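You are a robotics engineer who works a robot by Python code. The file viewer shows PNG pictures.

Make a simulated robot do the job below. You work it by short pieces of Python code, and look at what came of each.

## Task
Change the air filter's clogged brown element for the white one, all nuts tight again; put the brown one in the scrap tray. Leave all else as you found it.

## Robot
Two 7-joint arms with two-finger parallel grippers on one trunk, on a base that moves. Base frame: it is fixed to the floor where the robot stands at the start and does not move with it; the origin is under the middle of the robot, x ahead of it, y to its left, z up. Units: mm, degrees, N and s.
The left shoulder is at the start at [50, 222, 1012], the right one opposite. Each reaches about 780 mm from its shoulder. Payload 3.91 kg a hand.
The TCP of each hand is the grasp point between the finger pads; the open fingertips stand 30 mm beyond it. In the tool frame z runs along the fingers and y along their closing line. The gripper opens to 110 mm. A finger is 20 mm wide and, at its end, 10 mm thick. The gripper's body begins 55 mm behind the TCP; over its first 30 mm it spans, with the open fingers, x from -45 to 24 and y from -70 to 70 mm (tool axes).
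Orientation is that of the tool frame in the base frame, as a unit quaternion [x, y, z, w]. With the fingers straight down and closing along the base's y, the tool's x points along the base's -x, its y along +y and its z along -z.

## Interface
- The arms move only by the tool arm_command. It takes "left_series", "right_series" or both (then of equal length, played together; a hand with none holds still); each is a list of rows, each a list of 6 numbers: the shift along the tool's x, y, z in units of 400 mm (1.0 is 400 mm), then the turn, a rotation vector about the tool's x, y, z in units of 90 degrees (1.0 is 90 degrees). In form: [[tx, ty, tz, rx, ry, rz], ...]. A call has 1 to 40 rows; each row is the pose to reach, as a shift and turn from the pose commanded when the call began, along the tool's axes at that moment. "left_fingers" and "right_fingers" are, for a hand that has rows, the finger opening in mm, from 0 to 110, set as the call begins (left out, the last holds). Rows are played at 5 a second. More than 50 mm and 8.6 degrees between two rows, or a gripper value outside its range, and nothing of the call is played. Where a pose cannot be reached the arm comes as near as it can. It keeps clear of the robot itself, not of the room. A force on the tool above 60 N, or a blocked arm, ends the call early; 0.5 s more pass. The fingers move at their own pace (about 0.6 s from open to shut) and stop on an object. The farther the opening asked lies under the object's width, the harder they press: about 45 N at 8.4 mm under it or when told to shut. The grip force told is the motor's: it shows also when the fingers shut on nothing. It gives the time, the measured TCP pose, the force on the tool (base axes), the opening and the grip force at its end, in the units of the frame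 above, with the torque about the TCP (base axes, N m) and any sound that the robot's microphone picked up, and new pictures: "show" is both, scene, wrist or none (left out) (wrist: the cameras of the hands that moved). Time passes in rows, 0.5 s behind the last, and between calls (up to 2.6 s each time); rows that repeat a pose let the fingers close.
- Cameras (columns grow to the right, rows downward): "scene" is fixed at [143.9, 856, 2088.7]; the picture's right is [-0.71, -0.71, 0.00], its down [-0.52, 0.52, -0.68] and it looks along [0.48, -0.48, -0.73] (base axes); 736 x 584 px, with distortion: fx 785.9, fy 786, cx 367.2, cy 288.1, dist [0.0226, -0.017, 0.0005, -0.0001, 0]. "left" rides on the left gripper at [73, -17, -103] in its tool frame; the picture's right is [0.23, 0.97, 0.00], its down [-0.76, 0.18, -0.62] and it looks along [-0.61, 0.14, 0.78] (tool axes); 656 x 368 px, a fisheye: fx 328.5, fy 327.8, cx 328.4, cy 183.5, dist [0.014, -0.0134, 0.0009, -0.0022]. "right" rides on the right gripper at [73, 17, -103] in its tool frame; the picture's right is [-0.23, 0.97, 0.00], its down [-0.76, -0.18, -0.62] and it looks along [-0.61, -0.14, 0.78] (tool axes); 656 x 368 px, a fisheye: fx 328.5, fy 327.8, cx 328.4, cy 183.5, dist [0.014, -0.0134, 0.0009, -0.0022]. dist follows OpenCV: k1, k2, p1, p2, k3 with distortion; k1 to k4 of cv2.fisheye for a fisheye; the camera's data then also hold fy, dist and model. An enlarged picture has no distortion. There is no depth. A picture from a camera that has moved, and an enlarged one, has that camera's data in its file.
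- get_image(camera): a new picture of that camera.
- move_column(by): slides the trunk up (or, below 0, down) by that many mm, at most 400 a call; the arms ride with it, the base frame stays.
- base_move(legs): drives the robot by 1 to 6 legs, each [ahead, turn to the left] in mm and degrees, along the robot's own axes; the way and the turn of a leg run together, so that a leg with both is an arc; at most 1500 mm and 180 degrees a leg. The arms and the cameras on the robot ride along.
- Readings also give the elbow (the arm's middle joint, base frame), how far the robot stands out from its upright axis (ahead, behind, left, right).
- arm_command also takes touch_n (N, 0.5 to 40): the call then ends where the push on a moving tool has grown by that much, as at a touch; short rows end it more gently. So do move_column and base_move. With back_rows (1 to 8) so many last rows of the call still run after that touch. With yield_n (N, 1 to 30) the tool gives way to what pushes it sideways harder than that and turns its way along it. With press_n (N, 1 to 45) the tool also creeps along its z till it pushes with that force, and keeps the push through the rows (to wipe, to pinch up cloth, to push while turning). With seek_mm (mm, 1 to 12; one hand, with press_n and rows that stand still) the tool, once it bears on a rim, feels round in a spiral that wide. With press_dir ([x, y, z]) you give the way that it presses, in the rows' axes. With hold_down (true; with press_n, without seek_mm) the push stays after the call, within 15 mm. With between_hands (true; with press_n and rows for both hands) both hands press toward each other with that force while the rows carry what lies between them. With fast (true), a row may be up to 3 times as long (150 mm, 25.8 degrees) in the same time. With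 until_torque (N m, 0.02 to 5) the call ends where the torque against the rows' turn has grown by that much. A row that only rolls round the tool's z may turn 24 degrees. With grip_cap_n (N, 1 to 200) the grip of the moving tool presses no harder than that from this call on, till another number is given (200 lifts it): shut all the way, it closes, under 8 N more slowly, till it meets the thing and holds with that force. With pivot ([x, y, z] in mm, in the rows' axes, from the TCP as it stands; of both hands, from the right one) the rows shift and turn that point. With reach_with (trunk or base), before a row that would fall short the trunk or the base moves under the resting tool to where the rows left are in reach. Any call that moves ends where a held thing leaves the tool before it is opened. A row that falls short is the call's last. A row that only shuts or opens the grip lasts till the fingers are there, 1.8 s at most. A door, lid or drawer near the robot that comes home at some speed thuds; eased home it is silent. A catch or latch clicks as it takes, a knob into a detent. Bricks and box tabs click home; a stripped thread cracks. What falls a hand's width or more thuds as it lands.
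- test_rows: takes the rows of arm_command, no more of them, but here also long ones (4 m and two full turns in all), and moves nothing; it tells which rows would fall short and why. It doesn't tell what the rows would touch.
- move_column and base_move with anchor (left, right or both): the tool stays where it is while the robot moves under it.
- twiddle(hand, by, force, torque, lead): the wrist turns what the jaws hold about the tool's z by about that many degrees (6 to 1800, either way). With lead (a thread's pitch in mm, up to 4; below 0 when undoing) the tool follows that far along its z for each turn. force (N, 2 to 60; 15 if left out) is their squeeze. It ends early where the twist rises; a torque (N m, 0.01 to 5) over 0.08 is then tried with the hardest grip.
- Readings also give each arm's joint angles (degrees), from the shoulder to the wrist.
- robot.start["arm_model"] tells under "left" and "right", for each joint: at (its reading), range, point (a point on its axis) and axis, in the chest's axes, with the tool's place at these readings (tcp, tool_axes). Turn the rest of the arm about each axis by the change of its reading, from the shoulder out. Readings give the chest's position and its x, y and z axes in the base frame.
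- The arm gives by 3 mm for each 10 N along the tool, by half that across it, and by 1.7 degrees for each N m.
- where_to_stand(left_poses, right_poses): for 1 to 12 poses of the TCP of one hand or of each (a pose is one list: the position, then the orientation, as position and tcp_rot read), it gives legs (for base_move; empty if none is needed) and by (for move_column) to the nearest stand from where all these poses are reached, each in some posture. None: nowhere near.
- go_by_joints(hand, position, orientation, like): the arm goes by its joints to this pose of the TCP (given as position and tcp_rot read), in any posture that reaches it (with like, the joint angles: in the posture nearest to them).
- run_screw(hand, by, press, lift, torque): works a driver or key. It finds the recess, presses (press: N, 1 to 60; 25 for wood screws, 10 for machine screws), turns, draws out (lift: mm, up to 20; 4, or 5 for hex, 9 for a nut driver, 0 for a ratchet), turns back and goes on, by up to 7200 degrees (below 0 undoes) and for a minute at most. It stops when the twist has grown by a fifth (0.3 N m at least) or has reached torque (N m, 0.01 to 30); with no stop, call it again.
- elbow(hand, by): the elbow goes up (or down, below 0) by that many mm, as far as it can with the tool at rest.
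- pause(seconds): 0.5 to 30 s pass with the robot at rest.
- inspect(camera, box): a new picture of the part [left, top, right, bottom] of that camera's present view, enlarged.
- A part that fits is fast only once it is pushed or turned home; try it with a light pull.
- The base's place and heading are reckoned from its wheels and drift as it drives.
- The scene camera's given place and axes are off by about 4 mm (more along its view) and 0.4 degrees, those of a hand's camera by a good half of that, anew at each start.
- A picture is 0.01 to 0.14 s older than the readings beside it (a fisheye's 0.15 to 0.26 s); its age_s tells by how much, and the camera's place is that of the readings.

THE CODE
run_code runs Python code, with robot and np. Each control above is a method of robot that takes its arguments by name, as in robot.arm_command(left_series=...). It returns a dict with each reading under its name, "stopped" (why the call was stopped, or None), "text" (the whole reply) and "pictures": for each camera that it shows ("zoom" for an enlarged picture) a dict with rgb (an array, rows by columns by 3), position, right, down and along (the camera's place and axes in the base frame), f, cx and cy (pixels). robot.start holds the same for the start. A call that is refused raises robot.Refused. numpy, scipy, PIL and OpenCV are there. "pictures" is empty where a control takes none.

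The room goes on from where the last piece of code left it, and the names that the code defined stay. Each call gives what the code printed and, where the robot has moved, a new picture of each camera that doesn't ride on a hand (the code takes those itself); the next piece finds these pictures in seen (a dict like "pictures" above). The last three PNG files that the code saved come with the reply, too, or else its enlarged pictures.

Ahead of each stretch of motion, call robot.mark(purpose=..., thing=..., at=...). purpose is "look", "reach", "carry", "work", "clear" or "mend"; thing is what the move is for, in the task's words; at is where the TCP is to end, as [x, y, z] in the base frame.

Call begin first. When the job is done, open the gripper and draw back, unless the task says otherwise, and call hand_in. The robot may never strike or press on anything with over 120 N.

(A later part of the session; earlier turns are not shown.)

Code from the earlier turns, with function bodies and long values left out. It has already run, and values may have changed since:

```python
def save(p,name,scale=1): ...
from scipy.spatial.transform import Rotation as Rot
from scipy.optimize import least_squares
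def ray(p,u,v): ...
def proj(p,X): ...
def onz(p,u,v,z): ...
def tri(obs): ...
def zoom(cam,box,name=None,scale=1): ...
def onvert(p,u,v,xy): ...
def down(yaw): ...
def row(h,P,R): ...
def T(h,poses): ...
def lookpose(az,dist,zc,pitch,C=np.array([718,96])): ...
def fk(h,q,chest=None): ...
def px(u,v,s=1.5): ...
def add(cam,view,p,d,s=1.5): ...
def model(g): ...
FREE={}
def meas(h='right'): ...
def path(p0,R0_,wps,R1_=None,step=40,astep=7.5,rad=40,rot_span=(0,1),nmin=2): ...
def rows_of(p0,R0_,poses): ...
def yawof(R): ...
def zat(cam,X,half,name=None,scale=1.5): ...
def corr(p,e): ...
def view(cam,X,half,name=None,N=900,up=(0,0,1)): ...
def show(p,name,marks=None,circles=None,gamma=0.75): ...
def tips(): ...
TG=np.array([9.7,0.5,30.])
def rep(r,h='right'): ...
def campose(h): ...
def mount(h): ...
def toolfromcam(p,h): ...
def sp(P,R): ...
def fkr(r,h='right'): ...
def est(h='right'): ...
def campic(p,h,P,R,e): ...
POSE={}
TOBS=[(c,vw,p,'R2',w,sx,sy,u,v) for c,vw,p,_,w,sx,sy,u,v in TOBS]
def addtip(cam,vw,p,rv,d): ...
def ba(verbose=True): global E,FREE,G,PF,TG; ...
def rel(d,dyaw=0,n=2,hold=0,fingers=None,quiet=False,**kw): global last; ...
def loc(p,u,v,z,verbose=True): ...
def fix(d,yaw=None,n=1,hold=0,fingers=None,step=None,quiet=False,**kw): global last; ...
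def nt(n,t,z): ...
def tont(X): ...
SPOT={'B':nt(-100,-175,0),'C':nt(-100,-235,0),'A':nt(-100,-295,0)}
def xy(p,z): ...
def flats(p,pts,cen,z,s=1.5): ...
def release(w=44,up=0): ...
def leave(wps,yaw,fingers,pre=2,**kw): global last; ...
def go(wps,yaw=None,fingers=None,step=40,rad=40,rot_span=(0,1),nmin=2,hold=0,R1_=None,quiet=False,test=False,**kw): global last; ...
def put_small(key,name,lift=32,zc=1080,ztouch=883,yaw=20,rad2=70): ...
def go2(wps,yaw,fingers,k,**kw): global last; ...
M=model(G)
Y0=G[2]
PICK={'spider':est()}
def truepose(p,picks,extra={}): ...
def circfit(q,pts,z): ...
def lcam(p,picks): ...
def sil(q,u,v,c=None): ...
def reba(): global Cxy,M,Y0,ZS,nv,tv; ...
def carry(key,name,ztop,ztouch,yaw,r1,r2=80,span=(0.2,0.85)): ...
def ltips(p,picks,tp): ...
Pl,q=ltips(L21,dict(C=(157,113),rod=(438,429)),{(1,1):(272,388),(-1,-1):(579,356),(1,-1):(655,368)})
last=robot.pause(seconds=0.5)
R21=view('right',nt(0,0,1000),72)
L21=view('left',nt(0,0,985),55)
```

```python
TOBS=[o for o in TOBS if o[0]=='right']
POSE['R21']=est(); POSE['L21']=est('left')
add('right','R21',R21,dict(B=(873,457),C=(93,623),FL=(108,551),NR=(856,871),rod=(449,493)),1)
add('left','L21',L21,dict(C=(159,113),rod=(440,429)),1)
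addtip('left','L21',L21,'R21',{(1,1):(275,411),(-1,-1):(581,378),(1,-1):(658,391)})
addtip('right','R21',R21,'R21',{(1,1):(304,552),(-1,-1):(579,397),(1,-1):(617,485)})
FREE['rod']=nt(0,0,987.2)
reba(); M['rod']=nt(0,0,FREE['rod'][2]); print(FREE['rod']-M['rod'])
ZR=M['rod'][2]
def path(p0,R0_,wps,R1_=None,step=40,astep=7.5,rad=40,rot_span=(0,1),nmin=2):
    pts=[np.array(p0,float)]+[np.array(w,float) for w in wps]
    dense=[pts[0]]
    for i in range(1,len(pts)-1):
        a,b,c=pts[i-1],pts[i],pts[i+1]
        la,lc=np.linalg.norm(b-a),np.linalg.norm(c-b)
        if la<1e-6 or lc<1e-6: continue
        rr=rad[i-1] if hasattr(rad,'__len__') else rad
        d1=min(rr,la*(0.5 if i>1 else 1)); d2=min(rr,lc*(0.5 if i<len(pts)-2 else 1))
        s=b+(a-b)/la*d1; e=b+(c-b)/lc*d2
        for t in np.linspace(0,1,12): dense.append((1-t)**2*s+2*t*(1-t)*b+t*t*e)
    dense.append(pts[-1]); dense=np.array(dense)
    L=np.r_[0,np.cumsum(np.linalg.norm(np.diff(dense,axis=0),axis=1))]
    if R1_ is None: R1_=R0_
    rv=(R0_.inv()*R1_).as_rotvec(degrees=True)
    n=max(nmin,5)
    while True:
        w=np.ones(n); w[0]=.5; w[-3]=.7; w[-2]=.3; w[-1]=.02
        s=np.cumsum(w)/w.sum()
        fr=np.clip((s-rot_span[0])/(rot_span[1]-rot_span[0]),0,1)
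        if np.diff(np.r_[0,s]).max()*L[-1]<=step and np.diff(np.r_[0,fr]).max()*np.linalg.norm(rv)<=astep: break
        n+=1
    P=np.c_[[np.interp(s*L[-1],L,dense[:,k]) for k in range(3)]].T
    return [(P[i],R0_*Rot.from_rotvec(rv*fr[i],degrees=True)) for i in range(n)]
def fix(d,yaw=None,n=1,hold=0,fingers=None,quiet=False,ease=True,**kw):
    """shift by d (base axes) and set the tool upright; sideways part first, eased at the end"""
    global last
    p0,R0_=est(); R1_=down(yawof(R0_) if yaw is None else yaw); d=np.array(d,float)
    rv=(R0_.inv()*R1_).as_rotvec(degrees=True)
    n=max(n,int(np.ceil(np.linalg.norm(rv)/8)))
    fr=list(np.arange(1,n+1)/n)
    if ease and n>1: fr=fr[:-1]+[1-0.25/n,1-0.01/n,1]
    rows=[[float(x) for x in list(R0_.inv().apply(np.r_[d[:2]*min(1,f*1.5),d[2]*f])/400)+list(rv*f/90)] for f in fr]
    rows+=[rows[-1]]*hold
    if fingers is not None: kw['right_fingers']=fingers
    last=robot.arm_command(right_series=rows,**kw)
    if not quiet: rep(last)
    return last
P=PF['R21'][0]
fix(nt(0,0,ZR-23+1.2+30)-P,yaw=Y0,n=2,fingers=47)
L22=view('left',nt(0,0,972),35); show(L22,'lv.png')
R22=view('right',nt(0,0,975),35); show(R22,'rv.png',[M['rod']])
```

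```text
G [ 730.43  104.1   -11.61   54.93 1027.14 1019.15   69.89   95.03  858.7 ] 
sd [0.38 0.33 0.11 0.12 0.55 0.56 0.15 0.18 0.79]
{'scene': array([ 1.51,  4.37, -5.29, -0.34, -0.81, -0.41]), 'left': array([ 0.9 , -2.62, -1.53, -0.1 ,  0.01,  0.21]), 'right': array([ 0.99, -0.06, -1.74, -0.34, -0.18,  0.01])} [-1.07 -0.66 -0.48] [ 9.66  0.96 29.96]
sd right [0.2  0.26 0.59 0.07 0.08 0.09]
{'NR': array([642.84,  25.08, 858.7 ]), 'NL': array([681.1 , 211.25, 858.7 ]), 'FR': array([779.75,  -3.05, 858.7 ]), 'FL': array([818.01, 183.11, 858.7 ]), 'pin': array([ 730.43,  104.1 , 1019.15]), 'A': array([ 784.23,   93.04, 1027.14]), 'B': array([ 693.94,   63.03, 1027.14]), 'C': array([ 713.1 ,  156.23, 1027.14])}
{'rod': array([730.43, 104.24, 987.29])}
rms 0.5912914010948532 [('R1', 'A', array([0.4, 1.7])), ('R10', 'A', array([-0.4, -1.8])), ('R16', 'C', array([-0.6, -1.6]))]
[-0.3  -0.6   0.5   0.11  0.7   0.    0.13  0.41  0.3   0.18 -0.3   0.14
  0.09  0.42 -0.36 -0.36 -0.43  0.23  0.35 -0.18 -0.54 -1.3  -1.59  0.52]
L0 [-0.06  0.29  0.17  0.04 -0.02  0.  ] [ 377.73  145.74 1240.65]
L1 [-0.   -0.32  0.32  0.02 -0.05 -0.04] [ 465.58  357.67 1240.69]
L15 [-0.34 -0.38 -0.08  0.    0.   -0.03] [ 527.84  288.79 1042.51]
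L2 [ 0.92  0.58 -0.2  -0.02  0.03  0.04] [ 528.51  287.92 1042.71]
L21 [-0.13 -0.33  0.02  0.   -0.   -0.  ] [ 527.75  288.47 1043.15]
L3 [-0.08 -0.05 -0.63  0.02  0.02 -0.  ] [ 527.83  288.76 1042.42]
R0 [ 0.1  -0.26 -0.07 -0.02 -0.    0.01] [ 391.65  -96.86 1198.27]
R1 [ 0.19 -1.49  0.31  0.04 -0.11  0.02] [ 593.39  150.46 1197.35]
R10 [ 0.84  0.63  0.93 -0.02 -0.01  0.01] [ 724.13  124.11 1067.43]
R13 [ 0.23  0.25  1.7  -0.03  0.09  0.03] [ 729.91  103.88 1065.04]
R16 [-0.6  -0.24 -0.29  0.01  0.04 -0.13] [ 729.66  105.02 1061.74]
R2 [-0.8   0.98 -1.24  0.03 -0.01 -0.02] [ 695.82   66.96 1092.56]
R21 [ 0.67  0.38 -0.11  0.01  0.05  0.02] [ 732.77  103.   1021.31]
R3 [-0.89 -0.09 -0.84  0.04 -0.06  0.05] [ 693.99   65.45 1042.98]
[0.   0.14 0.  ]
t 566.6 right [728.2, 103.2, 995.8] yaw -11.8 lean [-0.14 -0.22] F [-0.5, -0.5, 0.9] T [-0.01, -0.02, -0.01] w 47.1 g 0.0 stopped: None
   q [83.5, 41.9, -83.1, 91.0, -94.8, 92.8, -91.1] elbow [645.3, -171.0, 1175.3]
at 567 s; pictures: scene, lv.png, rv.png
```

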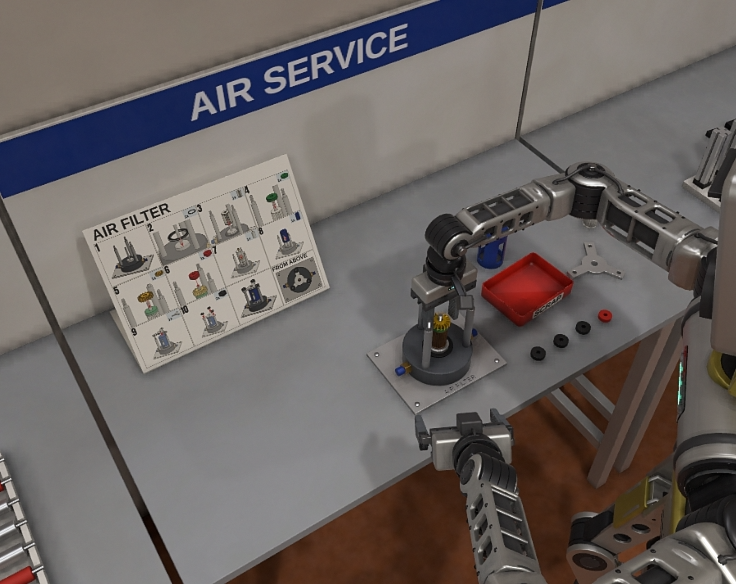

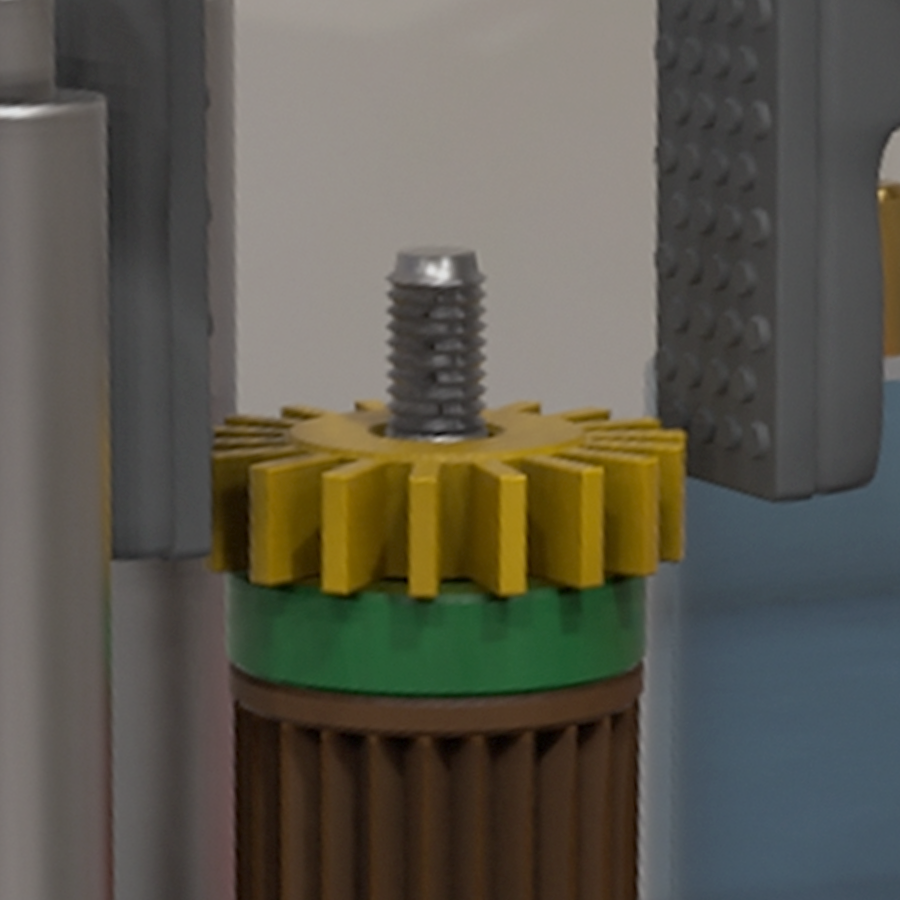

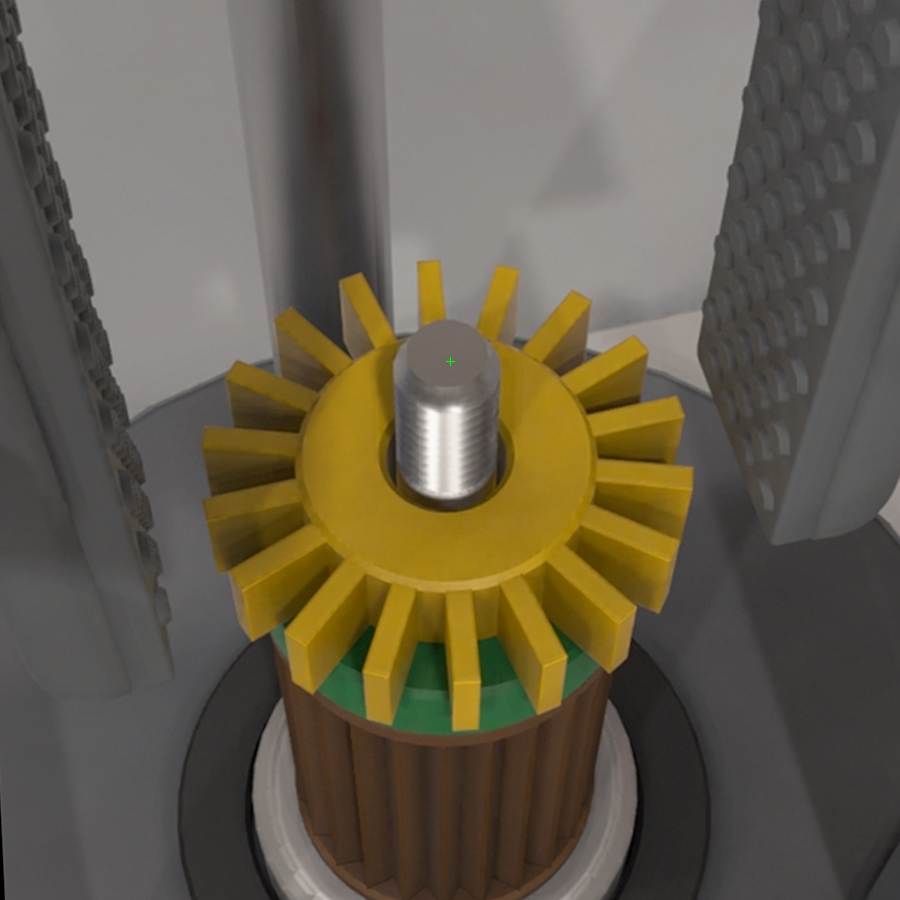

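```python
X,P=loc(R22,447,353,ZR)
fix([X[0]-P[0],X[1]-P[1],-1.2],yaw=Y0,n=1,hold=3,fingers=20,grip_cap_n=20)
PICK['vane']=est(); print(PICK['vane'][0])
R23=view('right',nt(0,0,975),35); show(R23,'rv0.png',[M['rod']])
SPOT['vane']=nt(-100,-418,0)
robot.mark(purpose='carry',thing='yellow vane of the air filter',at=list(xy(SPOT['vane'],881.5)))
if 35<last['right_grip_width']<41:
    rel([0,0,28],n=3,touch_n=6)
    L23=view('left',nt(0,0,980),40); show(L23,'lv.png')
    R23b=view('right',nt(0,0,1000),35); show(R23b,'rv.png',[M['rod']])
```

```text
point [729.87 103.19 987.29] tcp [728.99 103.53 996.25] offset from axis [ 0.9  -0.31] offset from tcp [ 0.89 -0.34]
t 567.6 right [728.9, 103.9, 996.1] yaw -11.4 lean [-0.02 -0.23] F [-0.1, -0.2, -0.2] T [0.02, 0.0, 0.0] w 38.0 g 16.8 stopped: None
   q [83.4, 41.9, -83.1, 90.8, -94.9, 92.6, -91.7] elbow [645.3, -171.0, 1175.3]
[729.13 104.19 995.96]
t 569.1 right [730.0, 103.6, 1023.1] yaw -11.4 lean [-0.02 -0.23] F [-0.7, 0.8, 0.8] T [0.01, 0.01, -0.01] w 38.0 g 16.4 stopped: None
   q [86.0, 41.8, -81.7, 90.8, -92.9, 95.8, -91.5] elbow [644.9, -172.2, 1186.6]
at 569 s; pictures: scene, rv0.png, lv.png, rv.png
```

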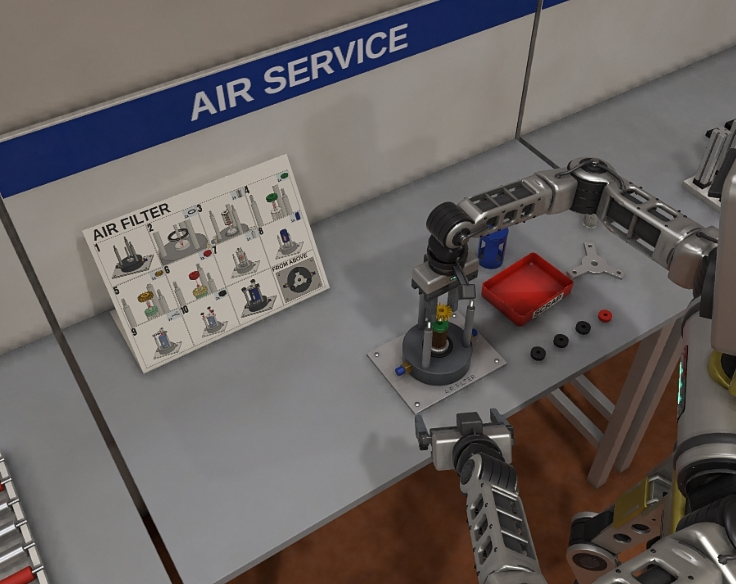

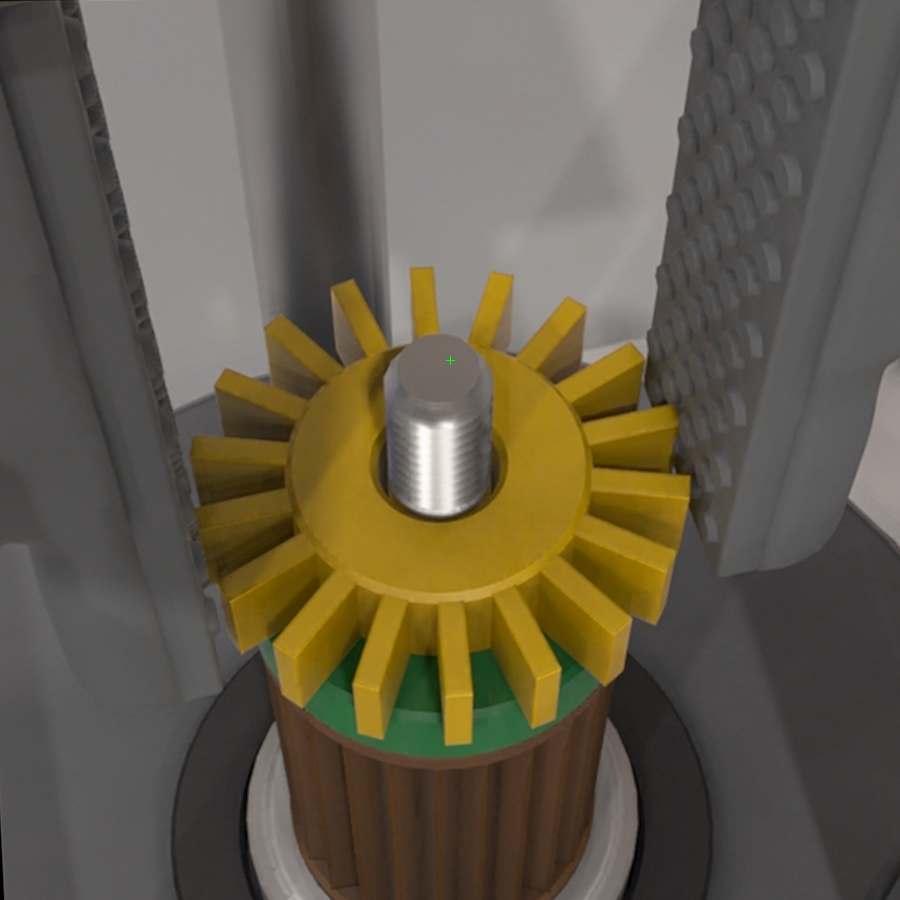

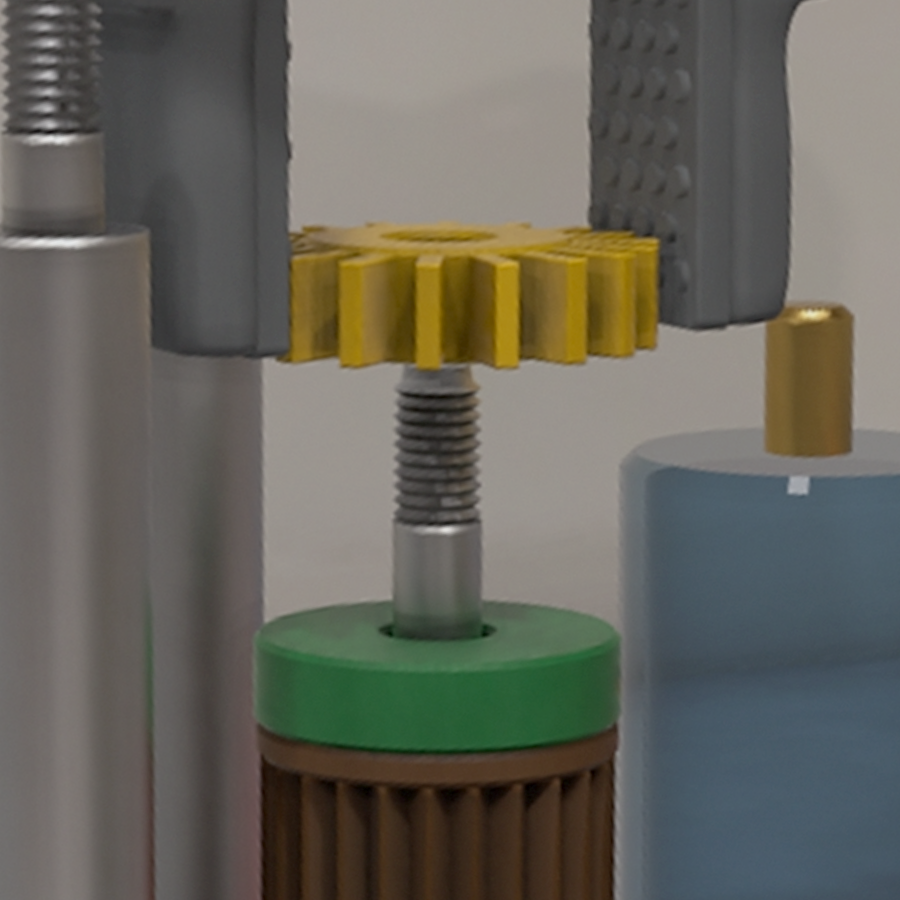

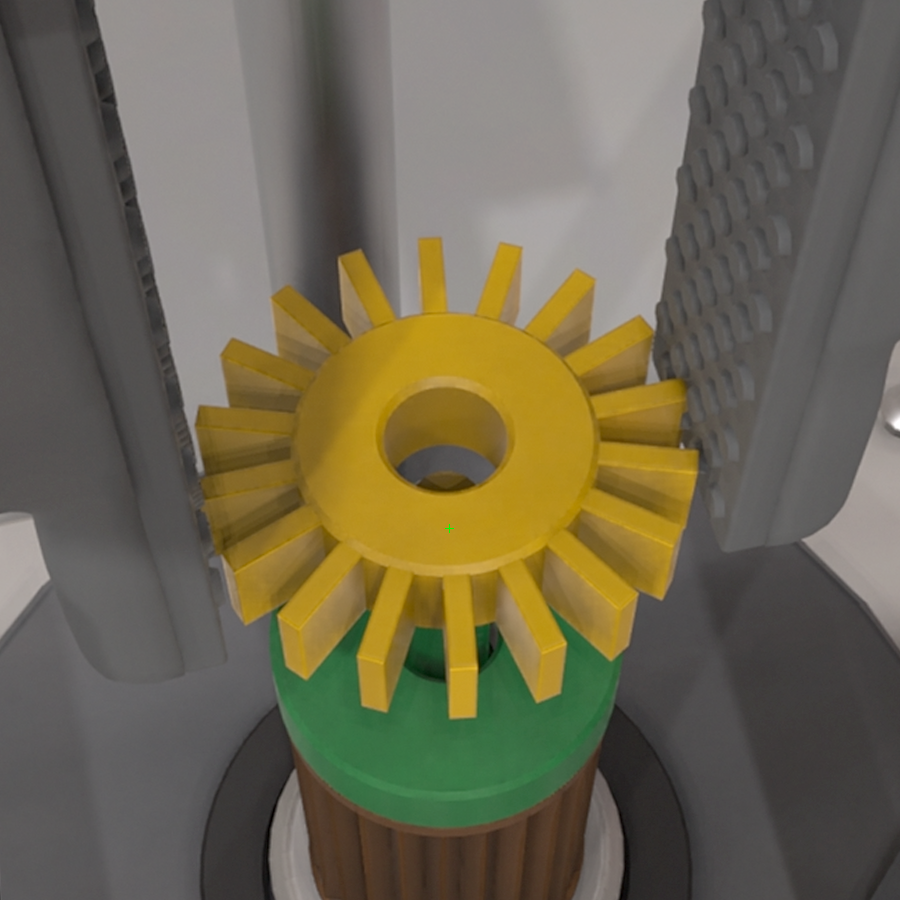

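```python
ok=carry('vane','yellow vane of the air filter',1105,881.5,Y0,38)
if ok:
    robot.mark(purpose='clear',thing='yellow vane of the air filter',at=list(meas()[0])); release(48)
    robot.mark(purpose='reach',thing='green washer of the air filter',at=list(nt(0,0,987)))
    p0=est()[0]
    go([xy(p0,1105),nt(0,0,1105),nt(0,0,1012)],yaw=Y0,rad=[110,35])
    R24=view('right',nt(0,0,995),72); show(R24,'rv.png',[M[k] for k in('B','C','rod')])
    L24=view('left',nt(0,0,980),55); show(L24,'lv.png')
```

```text
t 573.2 right [548.0, -284.2, 890.6] yaw -11.9 lean [-0.1   0.13] F [0.3, -0.4, 0.6] T [0.01, 0.01, 0.0] w 38.0 g 16.7 stopped: None
   q [85.4, 127.0, -116.8, 130.3, -108.6, 65.3, -133.0] elbow [322.5, -416.9, 1204.2]
   err [-0.76  1.03  0.41] rows 20
t 574.5 right [547.3, -284.5, 881.1] yaw -11.9 lean [-0.1   0.13] F [-0.1, -1.0, -1.2] T [0.04, -0.01, 0.02] w 38.0 g 16.2 stopped: stopped in row 4 (right hand): the force on the tool changed by as much as was asked; the commanded pose now lies on the row's line, as far along as the tool got
   q [85.0, 125.8, -118.7, 129.4, -109.7, 63.3, -132.2] elbow [330.8, -420.9, 1205.7]
   >> stopped in row 4 (right hand): the force on the tool changed by as much as was asked; the commanded pose now lies on the row's line, as far along as the tool got
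vane [ 547.07 -283.95  881.86]
t 579.7 right [728.9, 103.6, 1011.6] yaw -11.6 lean [0.01 0.11] F [-1.1, -0.4, -0.5] T [0.0, 0.01, -0.01] w 48.1 g 0.1 stopped: None
   q [83.6, 41.9, -81.1, 91.2, -94.7, 94.4, -91.4] elbow [646.7, -174.1, 1179.8]
   err [-1.36  0.36 -0.27] rows 20
at 580 s; pictures: scene, rv.png, lv.png
```

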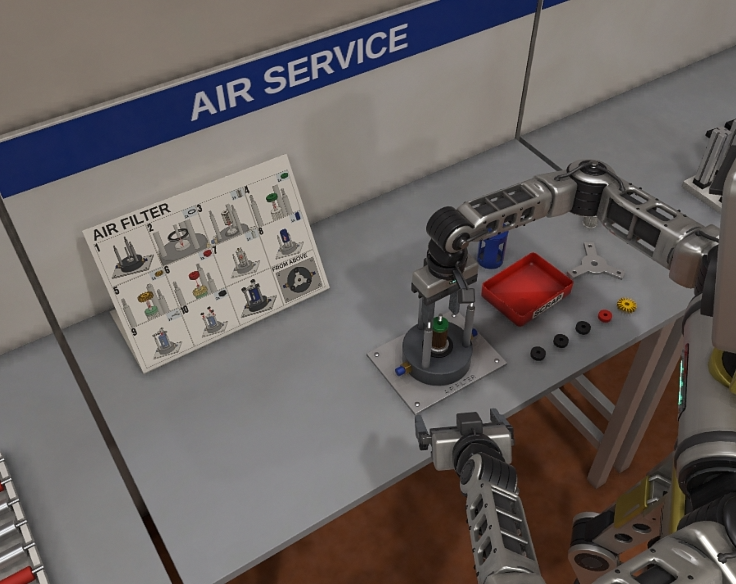

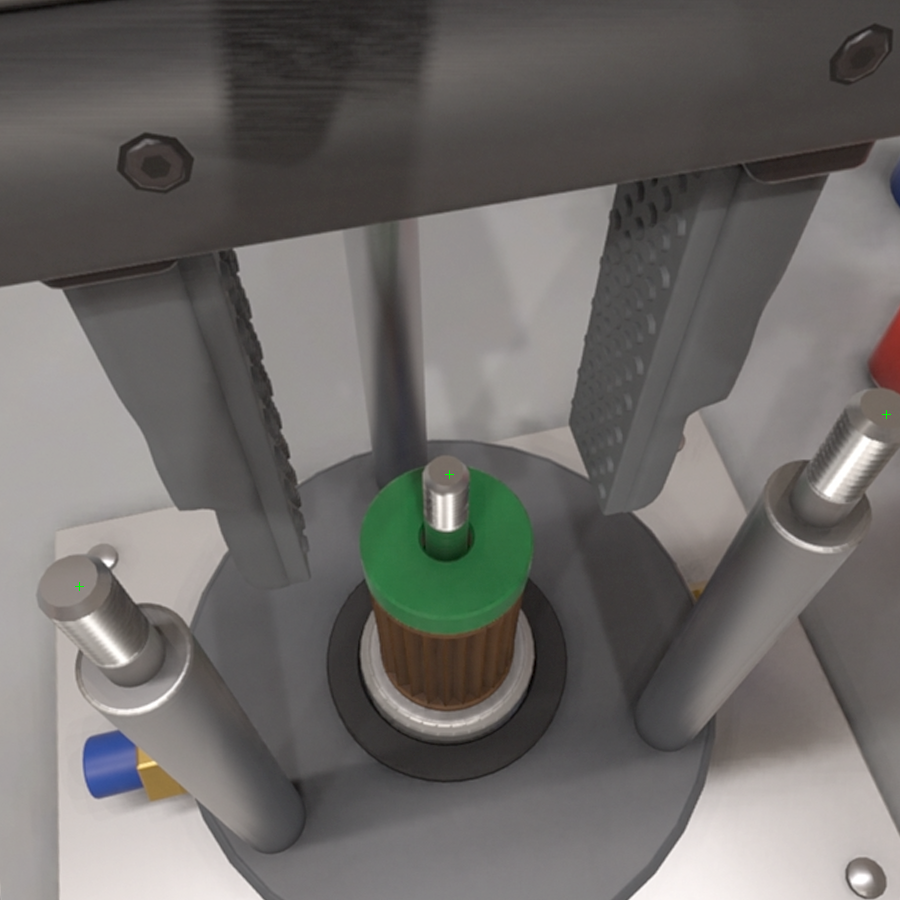

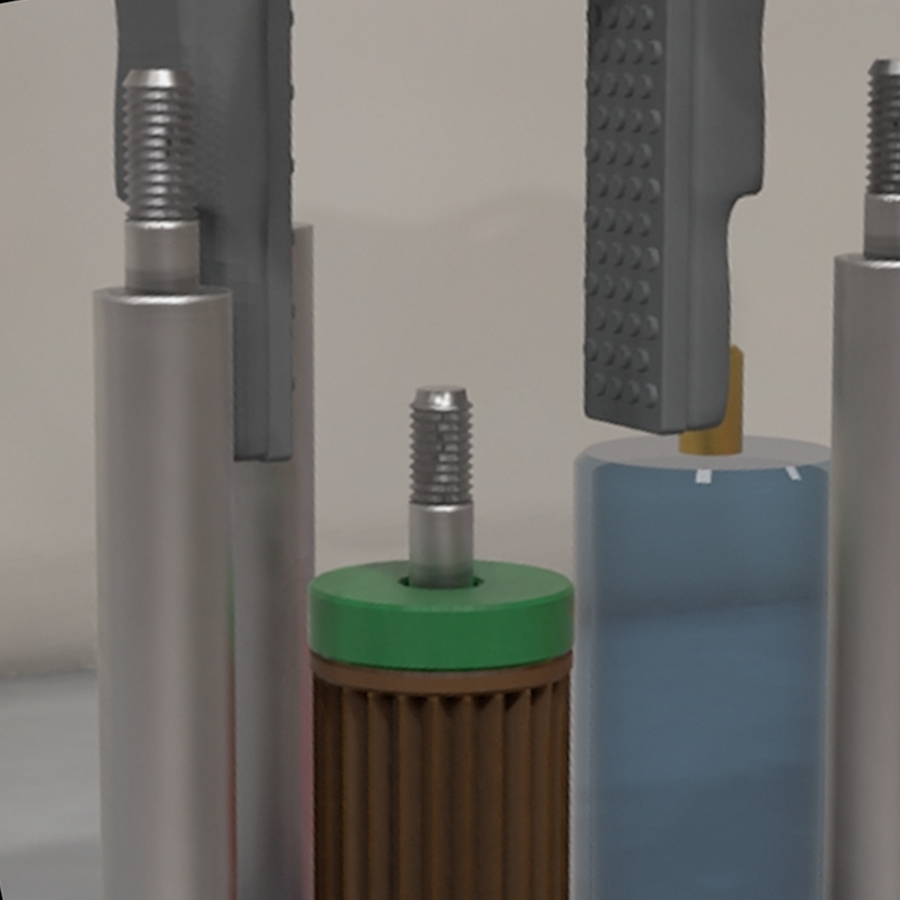

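```python
Pl,q=ltips(L24,dict(C=(159,73),rod=(440,389)),{(1,1):(292,459),(-1,-1):(584,415),(1,-1):(662,433)})
for n,uv in dict(gt=(574,585),gb=(572,648),hole=(482,582)).items(): print(n,sil(q,*uv))
P,R=truepose(R24,dict(B=(882,414),C=(71,581),NR=(865,877),rod=(446,473)))
P[2]=(P[2]+Pl[2])/2
fix(nt(0,0,986.3)-P,yaw=Y0,n=2,fingers=42)
L25=view('left',nt(0,0,965),35); show(L25,'lv.png')
R25=view('right',nt(0,0,970),35); show(R25,'rv.png',[M['rod']])
Sv=view('scene',nt(0,0,1035),85); show(Sv,'sv.png')
```

```text
lcam [-0.45  0.08  0.96 -0.   -0.01 -0.02] [-0.19 -0.41  0.24  0.37]
left says tcp [ 729.34  104.08 1011.65] [-0.28  0.07  0.3  -0.21  0.01  0.12]
gt (16.47, 962.99)
gb (16.26, 955.08)
hole (5.13, 963.37)
true [ 728.98  104.54 1011.69] corr [-0.09  0.08 -0.04 -0.01 -0.    0.07] res [-0.06 -1.53  0.53  1.51 -0.52  0.37 -0.42 -0.45]
t 581.1 right [730.7, 102.9, 986.4] yaw -11.6 lean [ 0.19 -0.37] F [0.7, 0.3, 0.0] T [-0.02, 0.0, 0.01] w 42.9 g 0.0 stopped: None
   q [81.2, 41.6, -82.4, 90.4, -96.8, 92.1, -91.8] elbow [645.4, -169.8, 1171.9]
at 581 s; pictures: scene, lv.png, rv.png, sv.png
```

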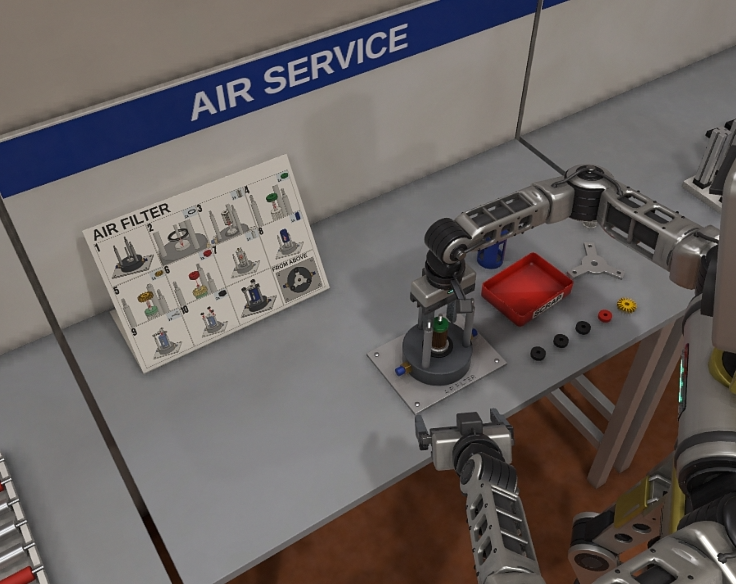

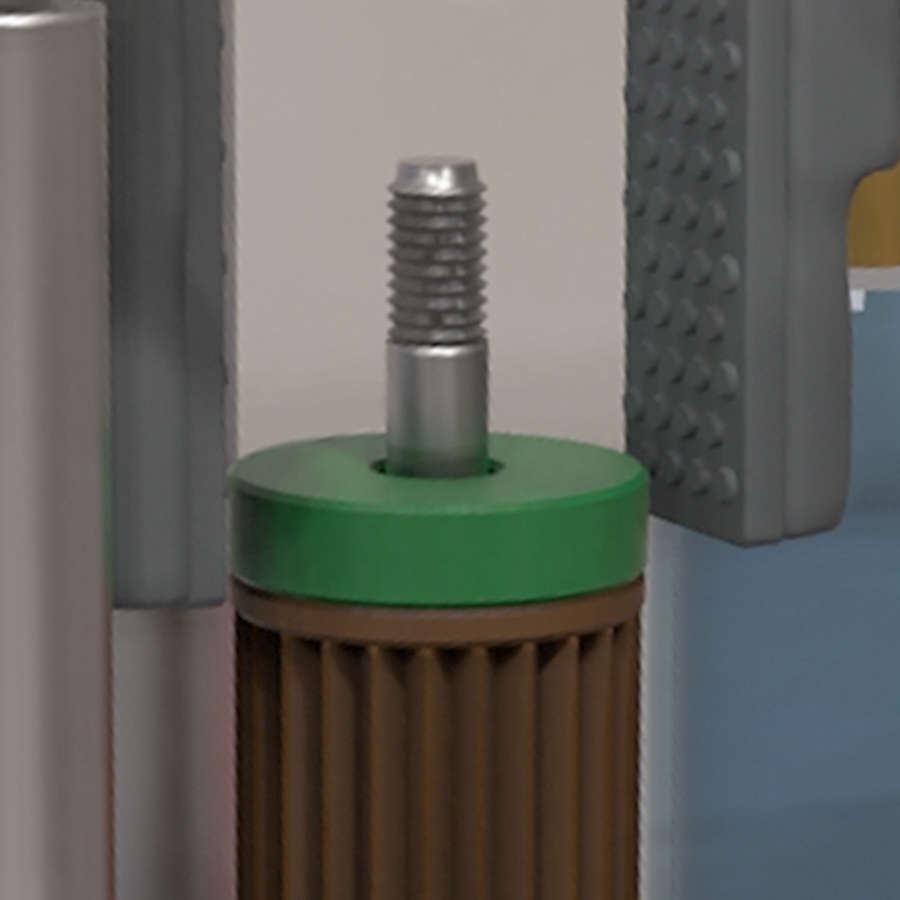

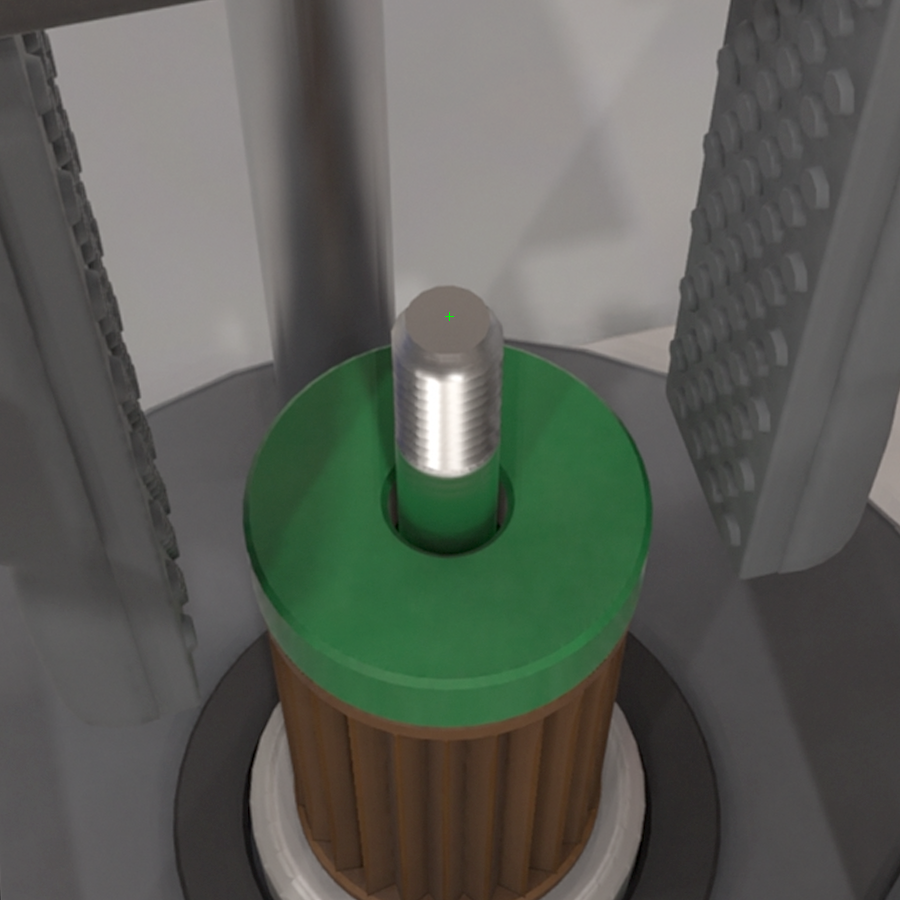

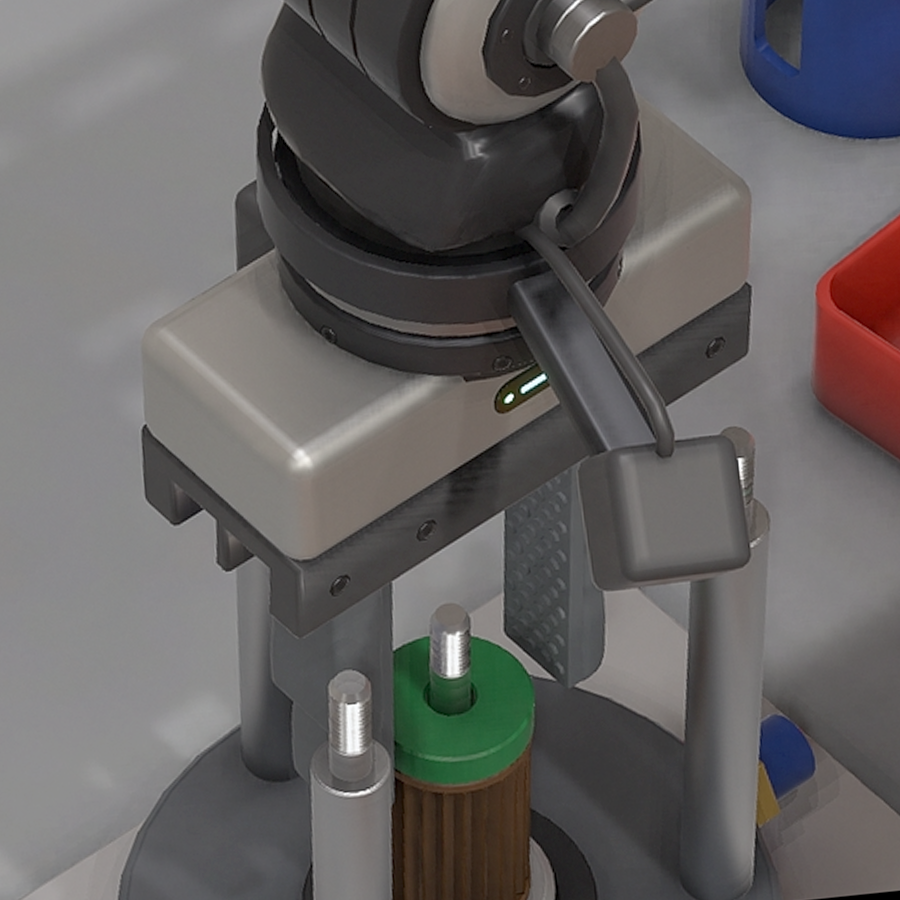

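```python
L26=view('left',nt(0,0,1025),80); show(L26,'lv0.png',[M[k] for k in('A','B','C','rod')])
X,P=loc(R25,447,320,ZR)
fix([X[0]-P[0],X[1]-P[1],0.3],yaw=Y0,n=1,hold=3,fingers=15,grip_cap_n=20)
PICK['green']=est(); print(PICK['green'][0])
SPOT['green']=nt(-100,-482,0)
robot.mark(purpose='carry',thing='green washer of the air filter',at=list(xy(SPOT['green'],881.5)))
if 29<last['right_grip_width']<35:
    rel([0,0,38],n=4,touch_n=6)
    L27=view('left',nt(0,0,975),45); show(L27,'lv.png')
    R27=view('right',nt(0,0,1000),35); show(R27,'rv.png',[M['rod']])
```

```text
point [730.39 103.46 987.29] tcp [730.51 103.75 986.31] offset from axis [-0.11 -0.29] offset from tcp [-0.12 -0.29]
t 582.0 right [730.7, 102.8, 986.2] yaw -11.5 lean [-0.32  0.26] F [-0.1, 0.0, 0.2] T [0.0, 0.01, 0.01] w 32.2 g 16.8 stopped: None
   q [81.0, 41.8, -82.1, 90.2, -96.3, 91.8, -92.3] elbow [643.9, -172.6, 1171.7]
[730.66 103.99 985.9 ]
t 583.9 right [731.0, 104.6, 1023.9] yaw -11.5 lean [-0.32  0.26] F [0.2, -0.1, 0.4] T [-0.01, -0.01, -0.03] w 32.2 g 16.6 stopped: None
   q [84.6, 41.6, -80.2, 90.2, -93.6, 96.1, -92.0] elbow [647.4, -170.2, 1184.2]
at 584 s; pictures: scene, lv0.png, lv.png, rv.png
```

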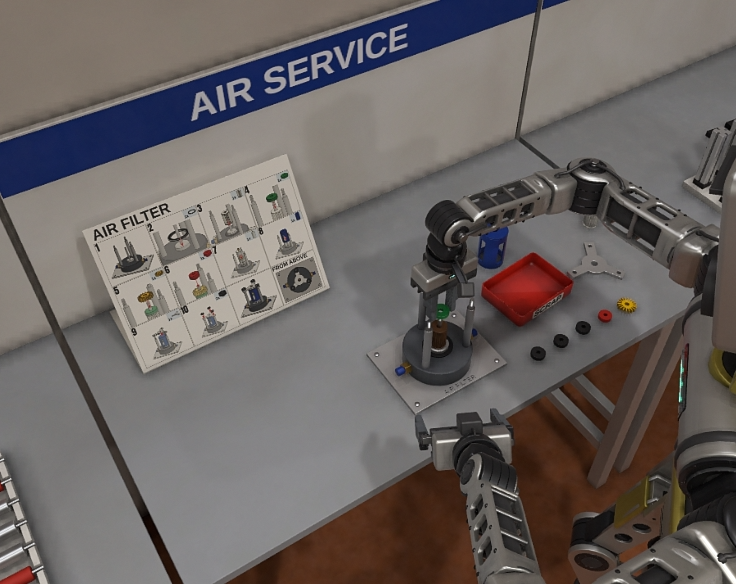

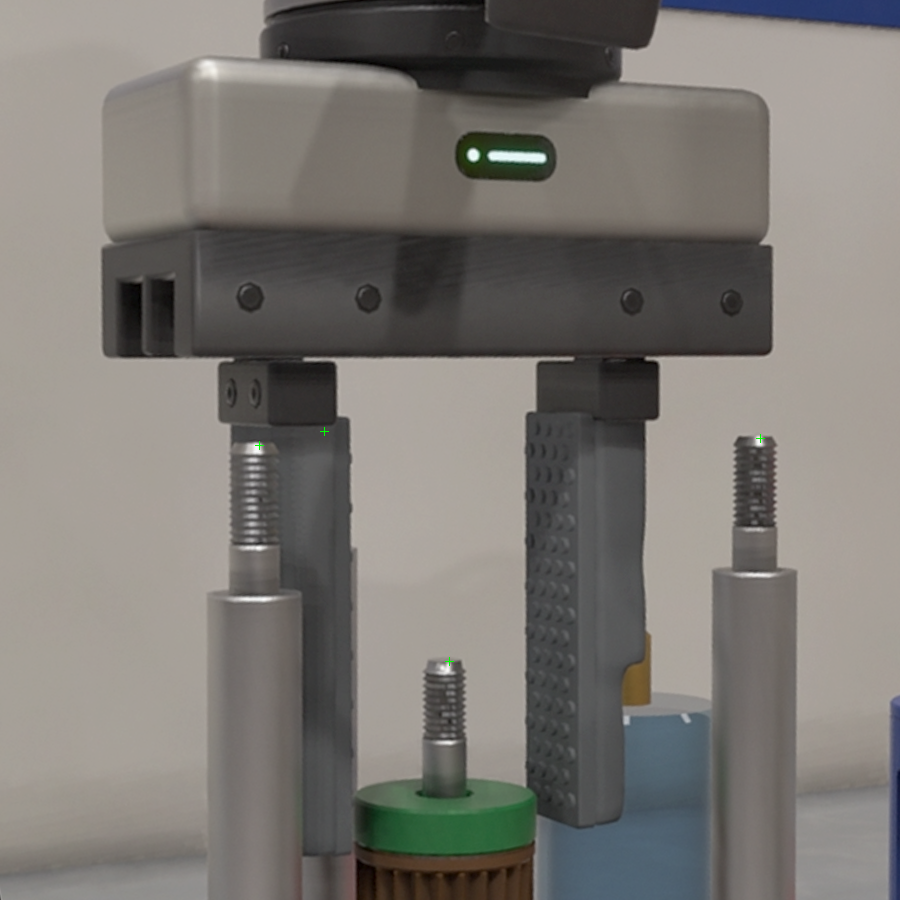

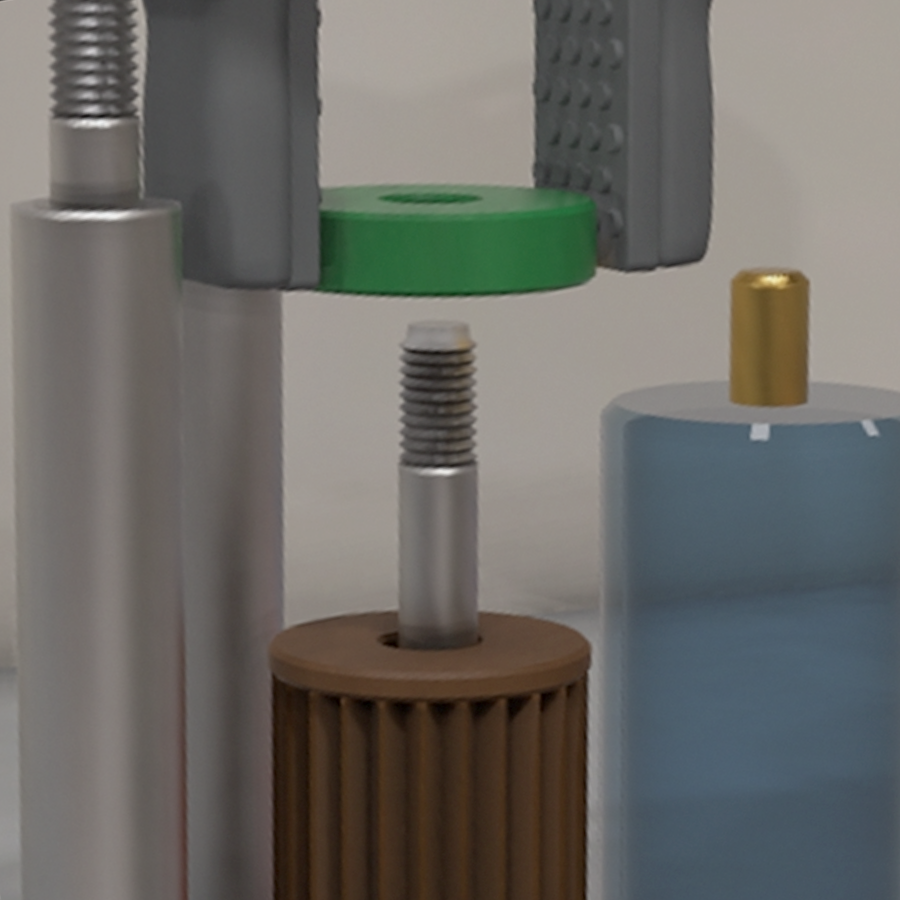

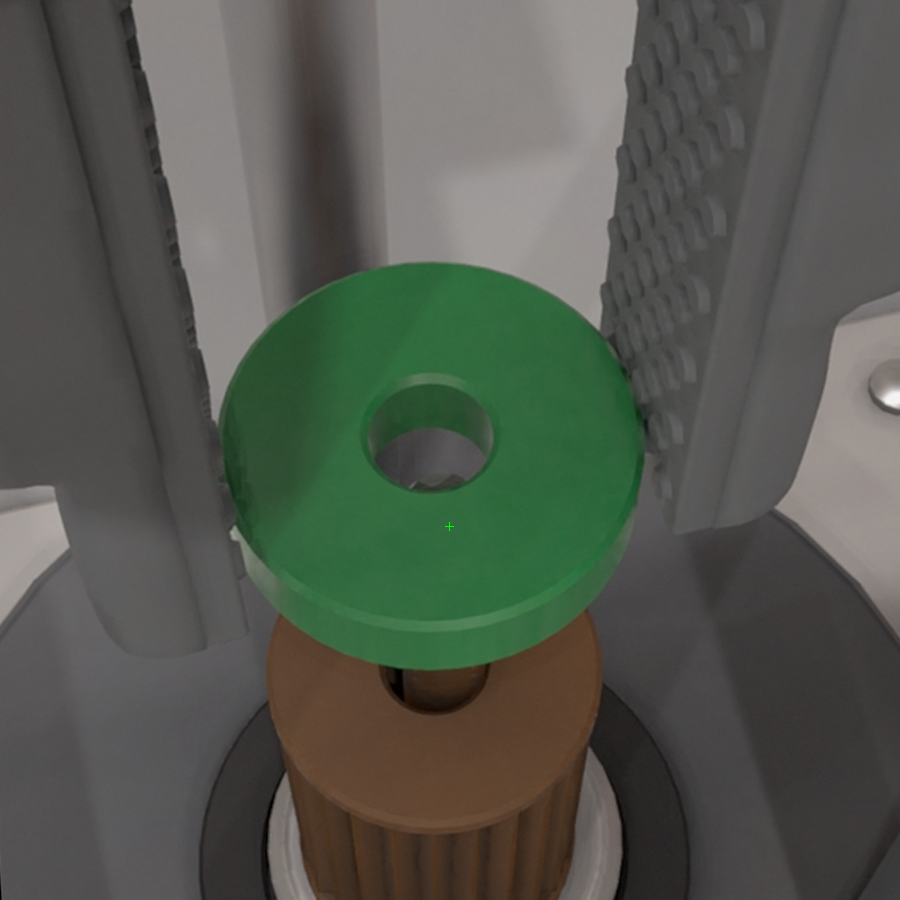

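```python
ok=carry('green','green washer of the air filter',1105,880.8,Y0,38)
if ok:
    robot.mark(purpose='clear',thing='green washer of the air filter',at=list(meas()[0])); release(43)
    robot.mark(purpose='reach',thing='brown element',at=list(nt(0,0,976)))
    p0=est()[0]
    go([xy(p0,1105),nt(0,0,1105),nt(0,0,1000)],yaw=Y0,rad=[110,35])
    R28=view('right',nt(0,0,975),45); show(R28,'rv.png',[M['rod']])
    L28=view('left',nt(0,0,975),55); show(L28,'lv.png')
Sv=view('scene',nt(35,-272,865),110); show(Sv,'sv.png',[nt(n,t,880) for n in(-25,35,95) for t in(-202,-272,-342)])
```

```text
t 588.5 right [532.6, -347.1, 889.4] yaw -11.7 lean [ 0.33 -0.15] F [0.3, -1.1, -0.4] T [0.0, -0.01, -0.03] w 32.2 g 16.3 stopped: None
   q [81.6, 133.8, -115.3, 122.8, -103.2, 60.4, -148.6] elbow [291.8, -409.6, 1225.3]
   err [-2.56  0.47 -0.72] rows 21
t 589.9 right [534.1, -347.8, 880.6] yaw -11.7 lean [ 0.32 -0.26] F [-0.4, 1.1, 0.4] T [-0.01, 0.02, -0.02] w 32.2 g 16.4 stopped: stopped in row 4 (right hand): the force on the tool changed by as much as was asked; the commanded pose now lies on the row's line, as far along as the tool got
   q [81.7, 132.7, -117.2, 122.0, -104.1, 58.8, -148.0] elbow [295.1, -412.9, 1223.6]
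   >> stopped in row 4 (right hand): the force on the tool changed by as much as was asked; the commanded pose now lies on the row's line, as far along as the tool got
green [ 533.29 -347.11  880.67]
t 595.3 right [731.8, 101.3, 999.5] yaw -11.8 lean [-0.1   0.13] F [0.5, 0.1, -1.3] T [-0.02, -0.02, 0.0] w 43.1 g 0.1 stopped: None
   q [84.8, 42.4, -85.2, 90.7, -93.7, 91.2, -91.8] elbow [642.7, -172.9, 1183.4]
   err [ 1.61 -2.28 -0.68] rows 22
at 595 s; pictures: scene, rv.png, lv.png, sv.png
```

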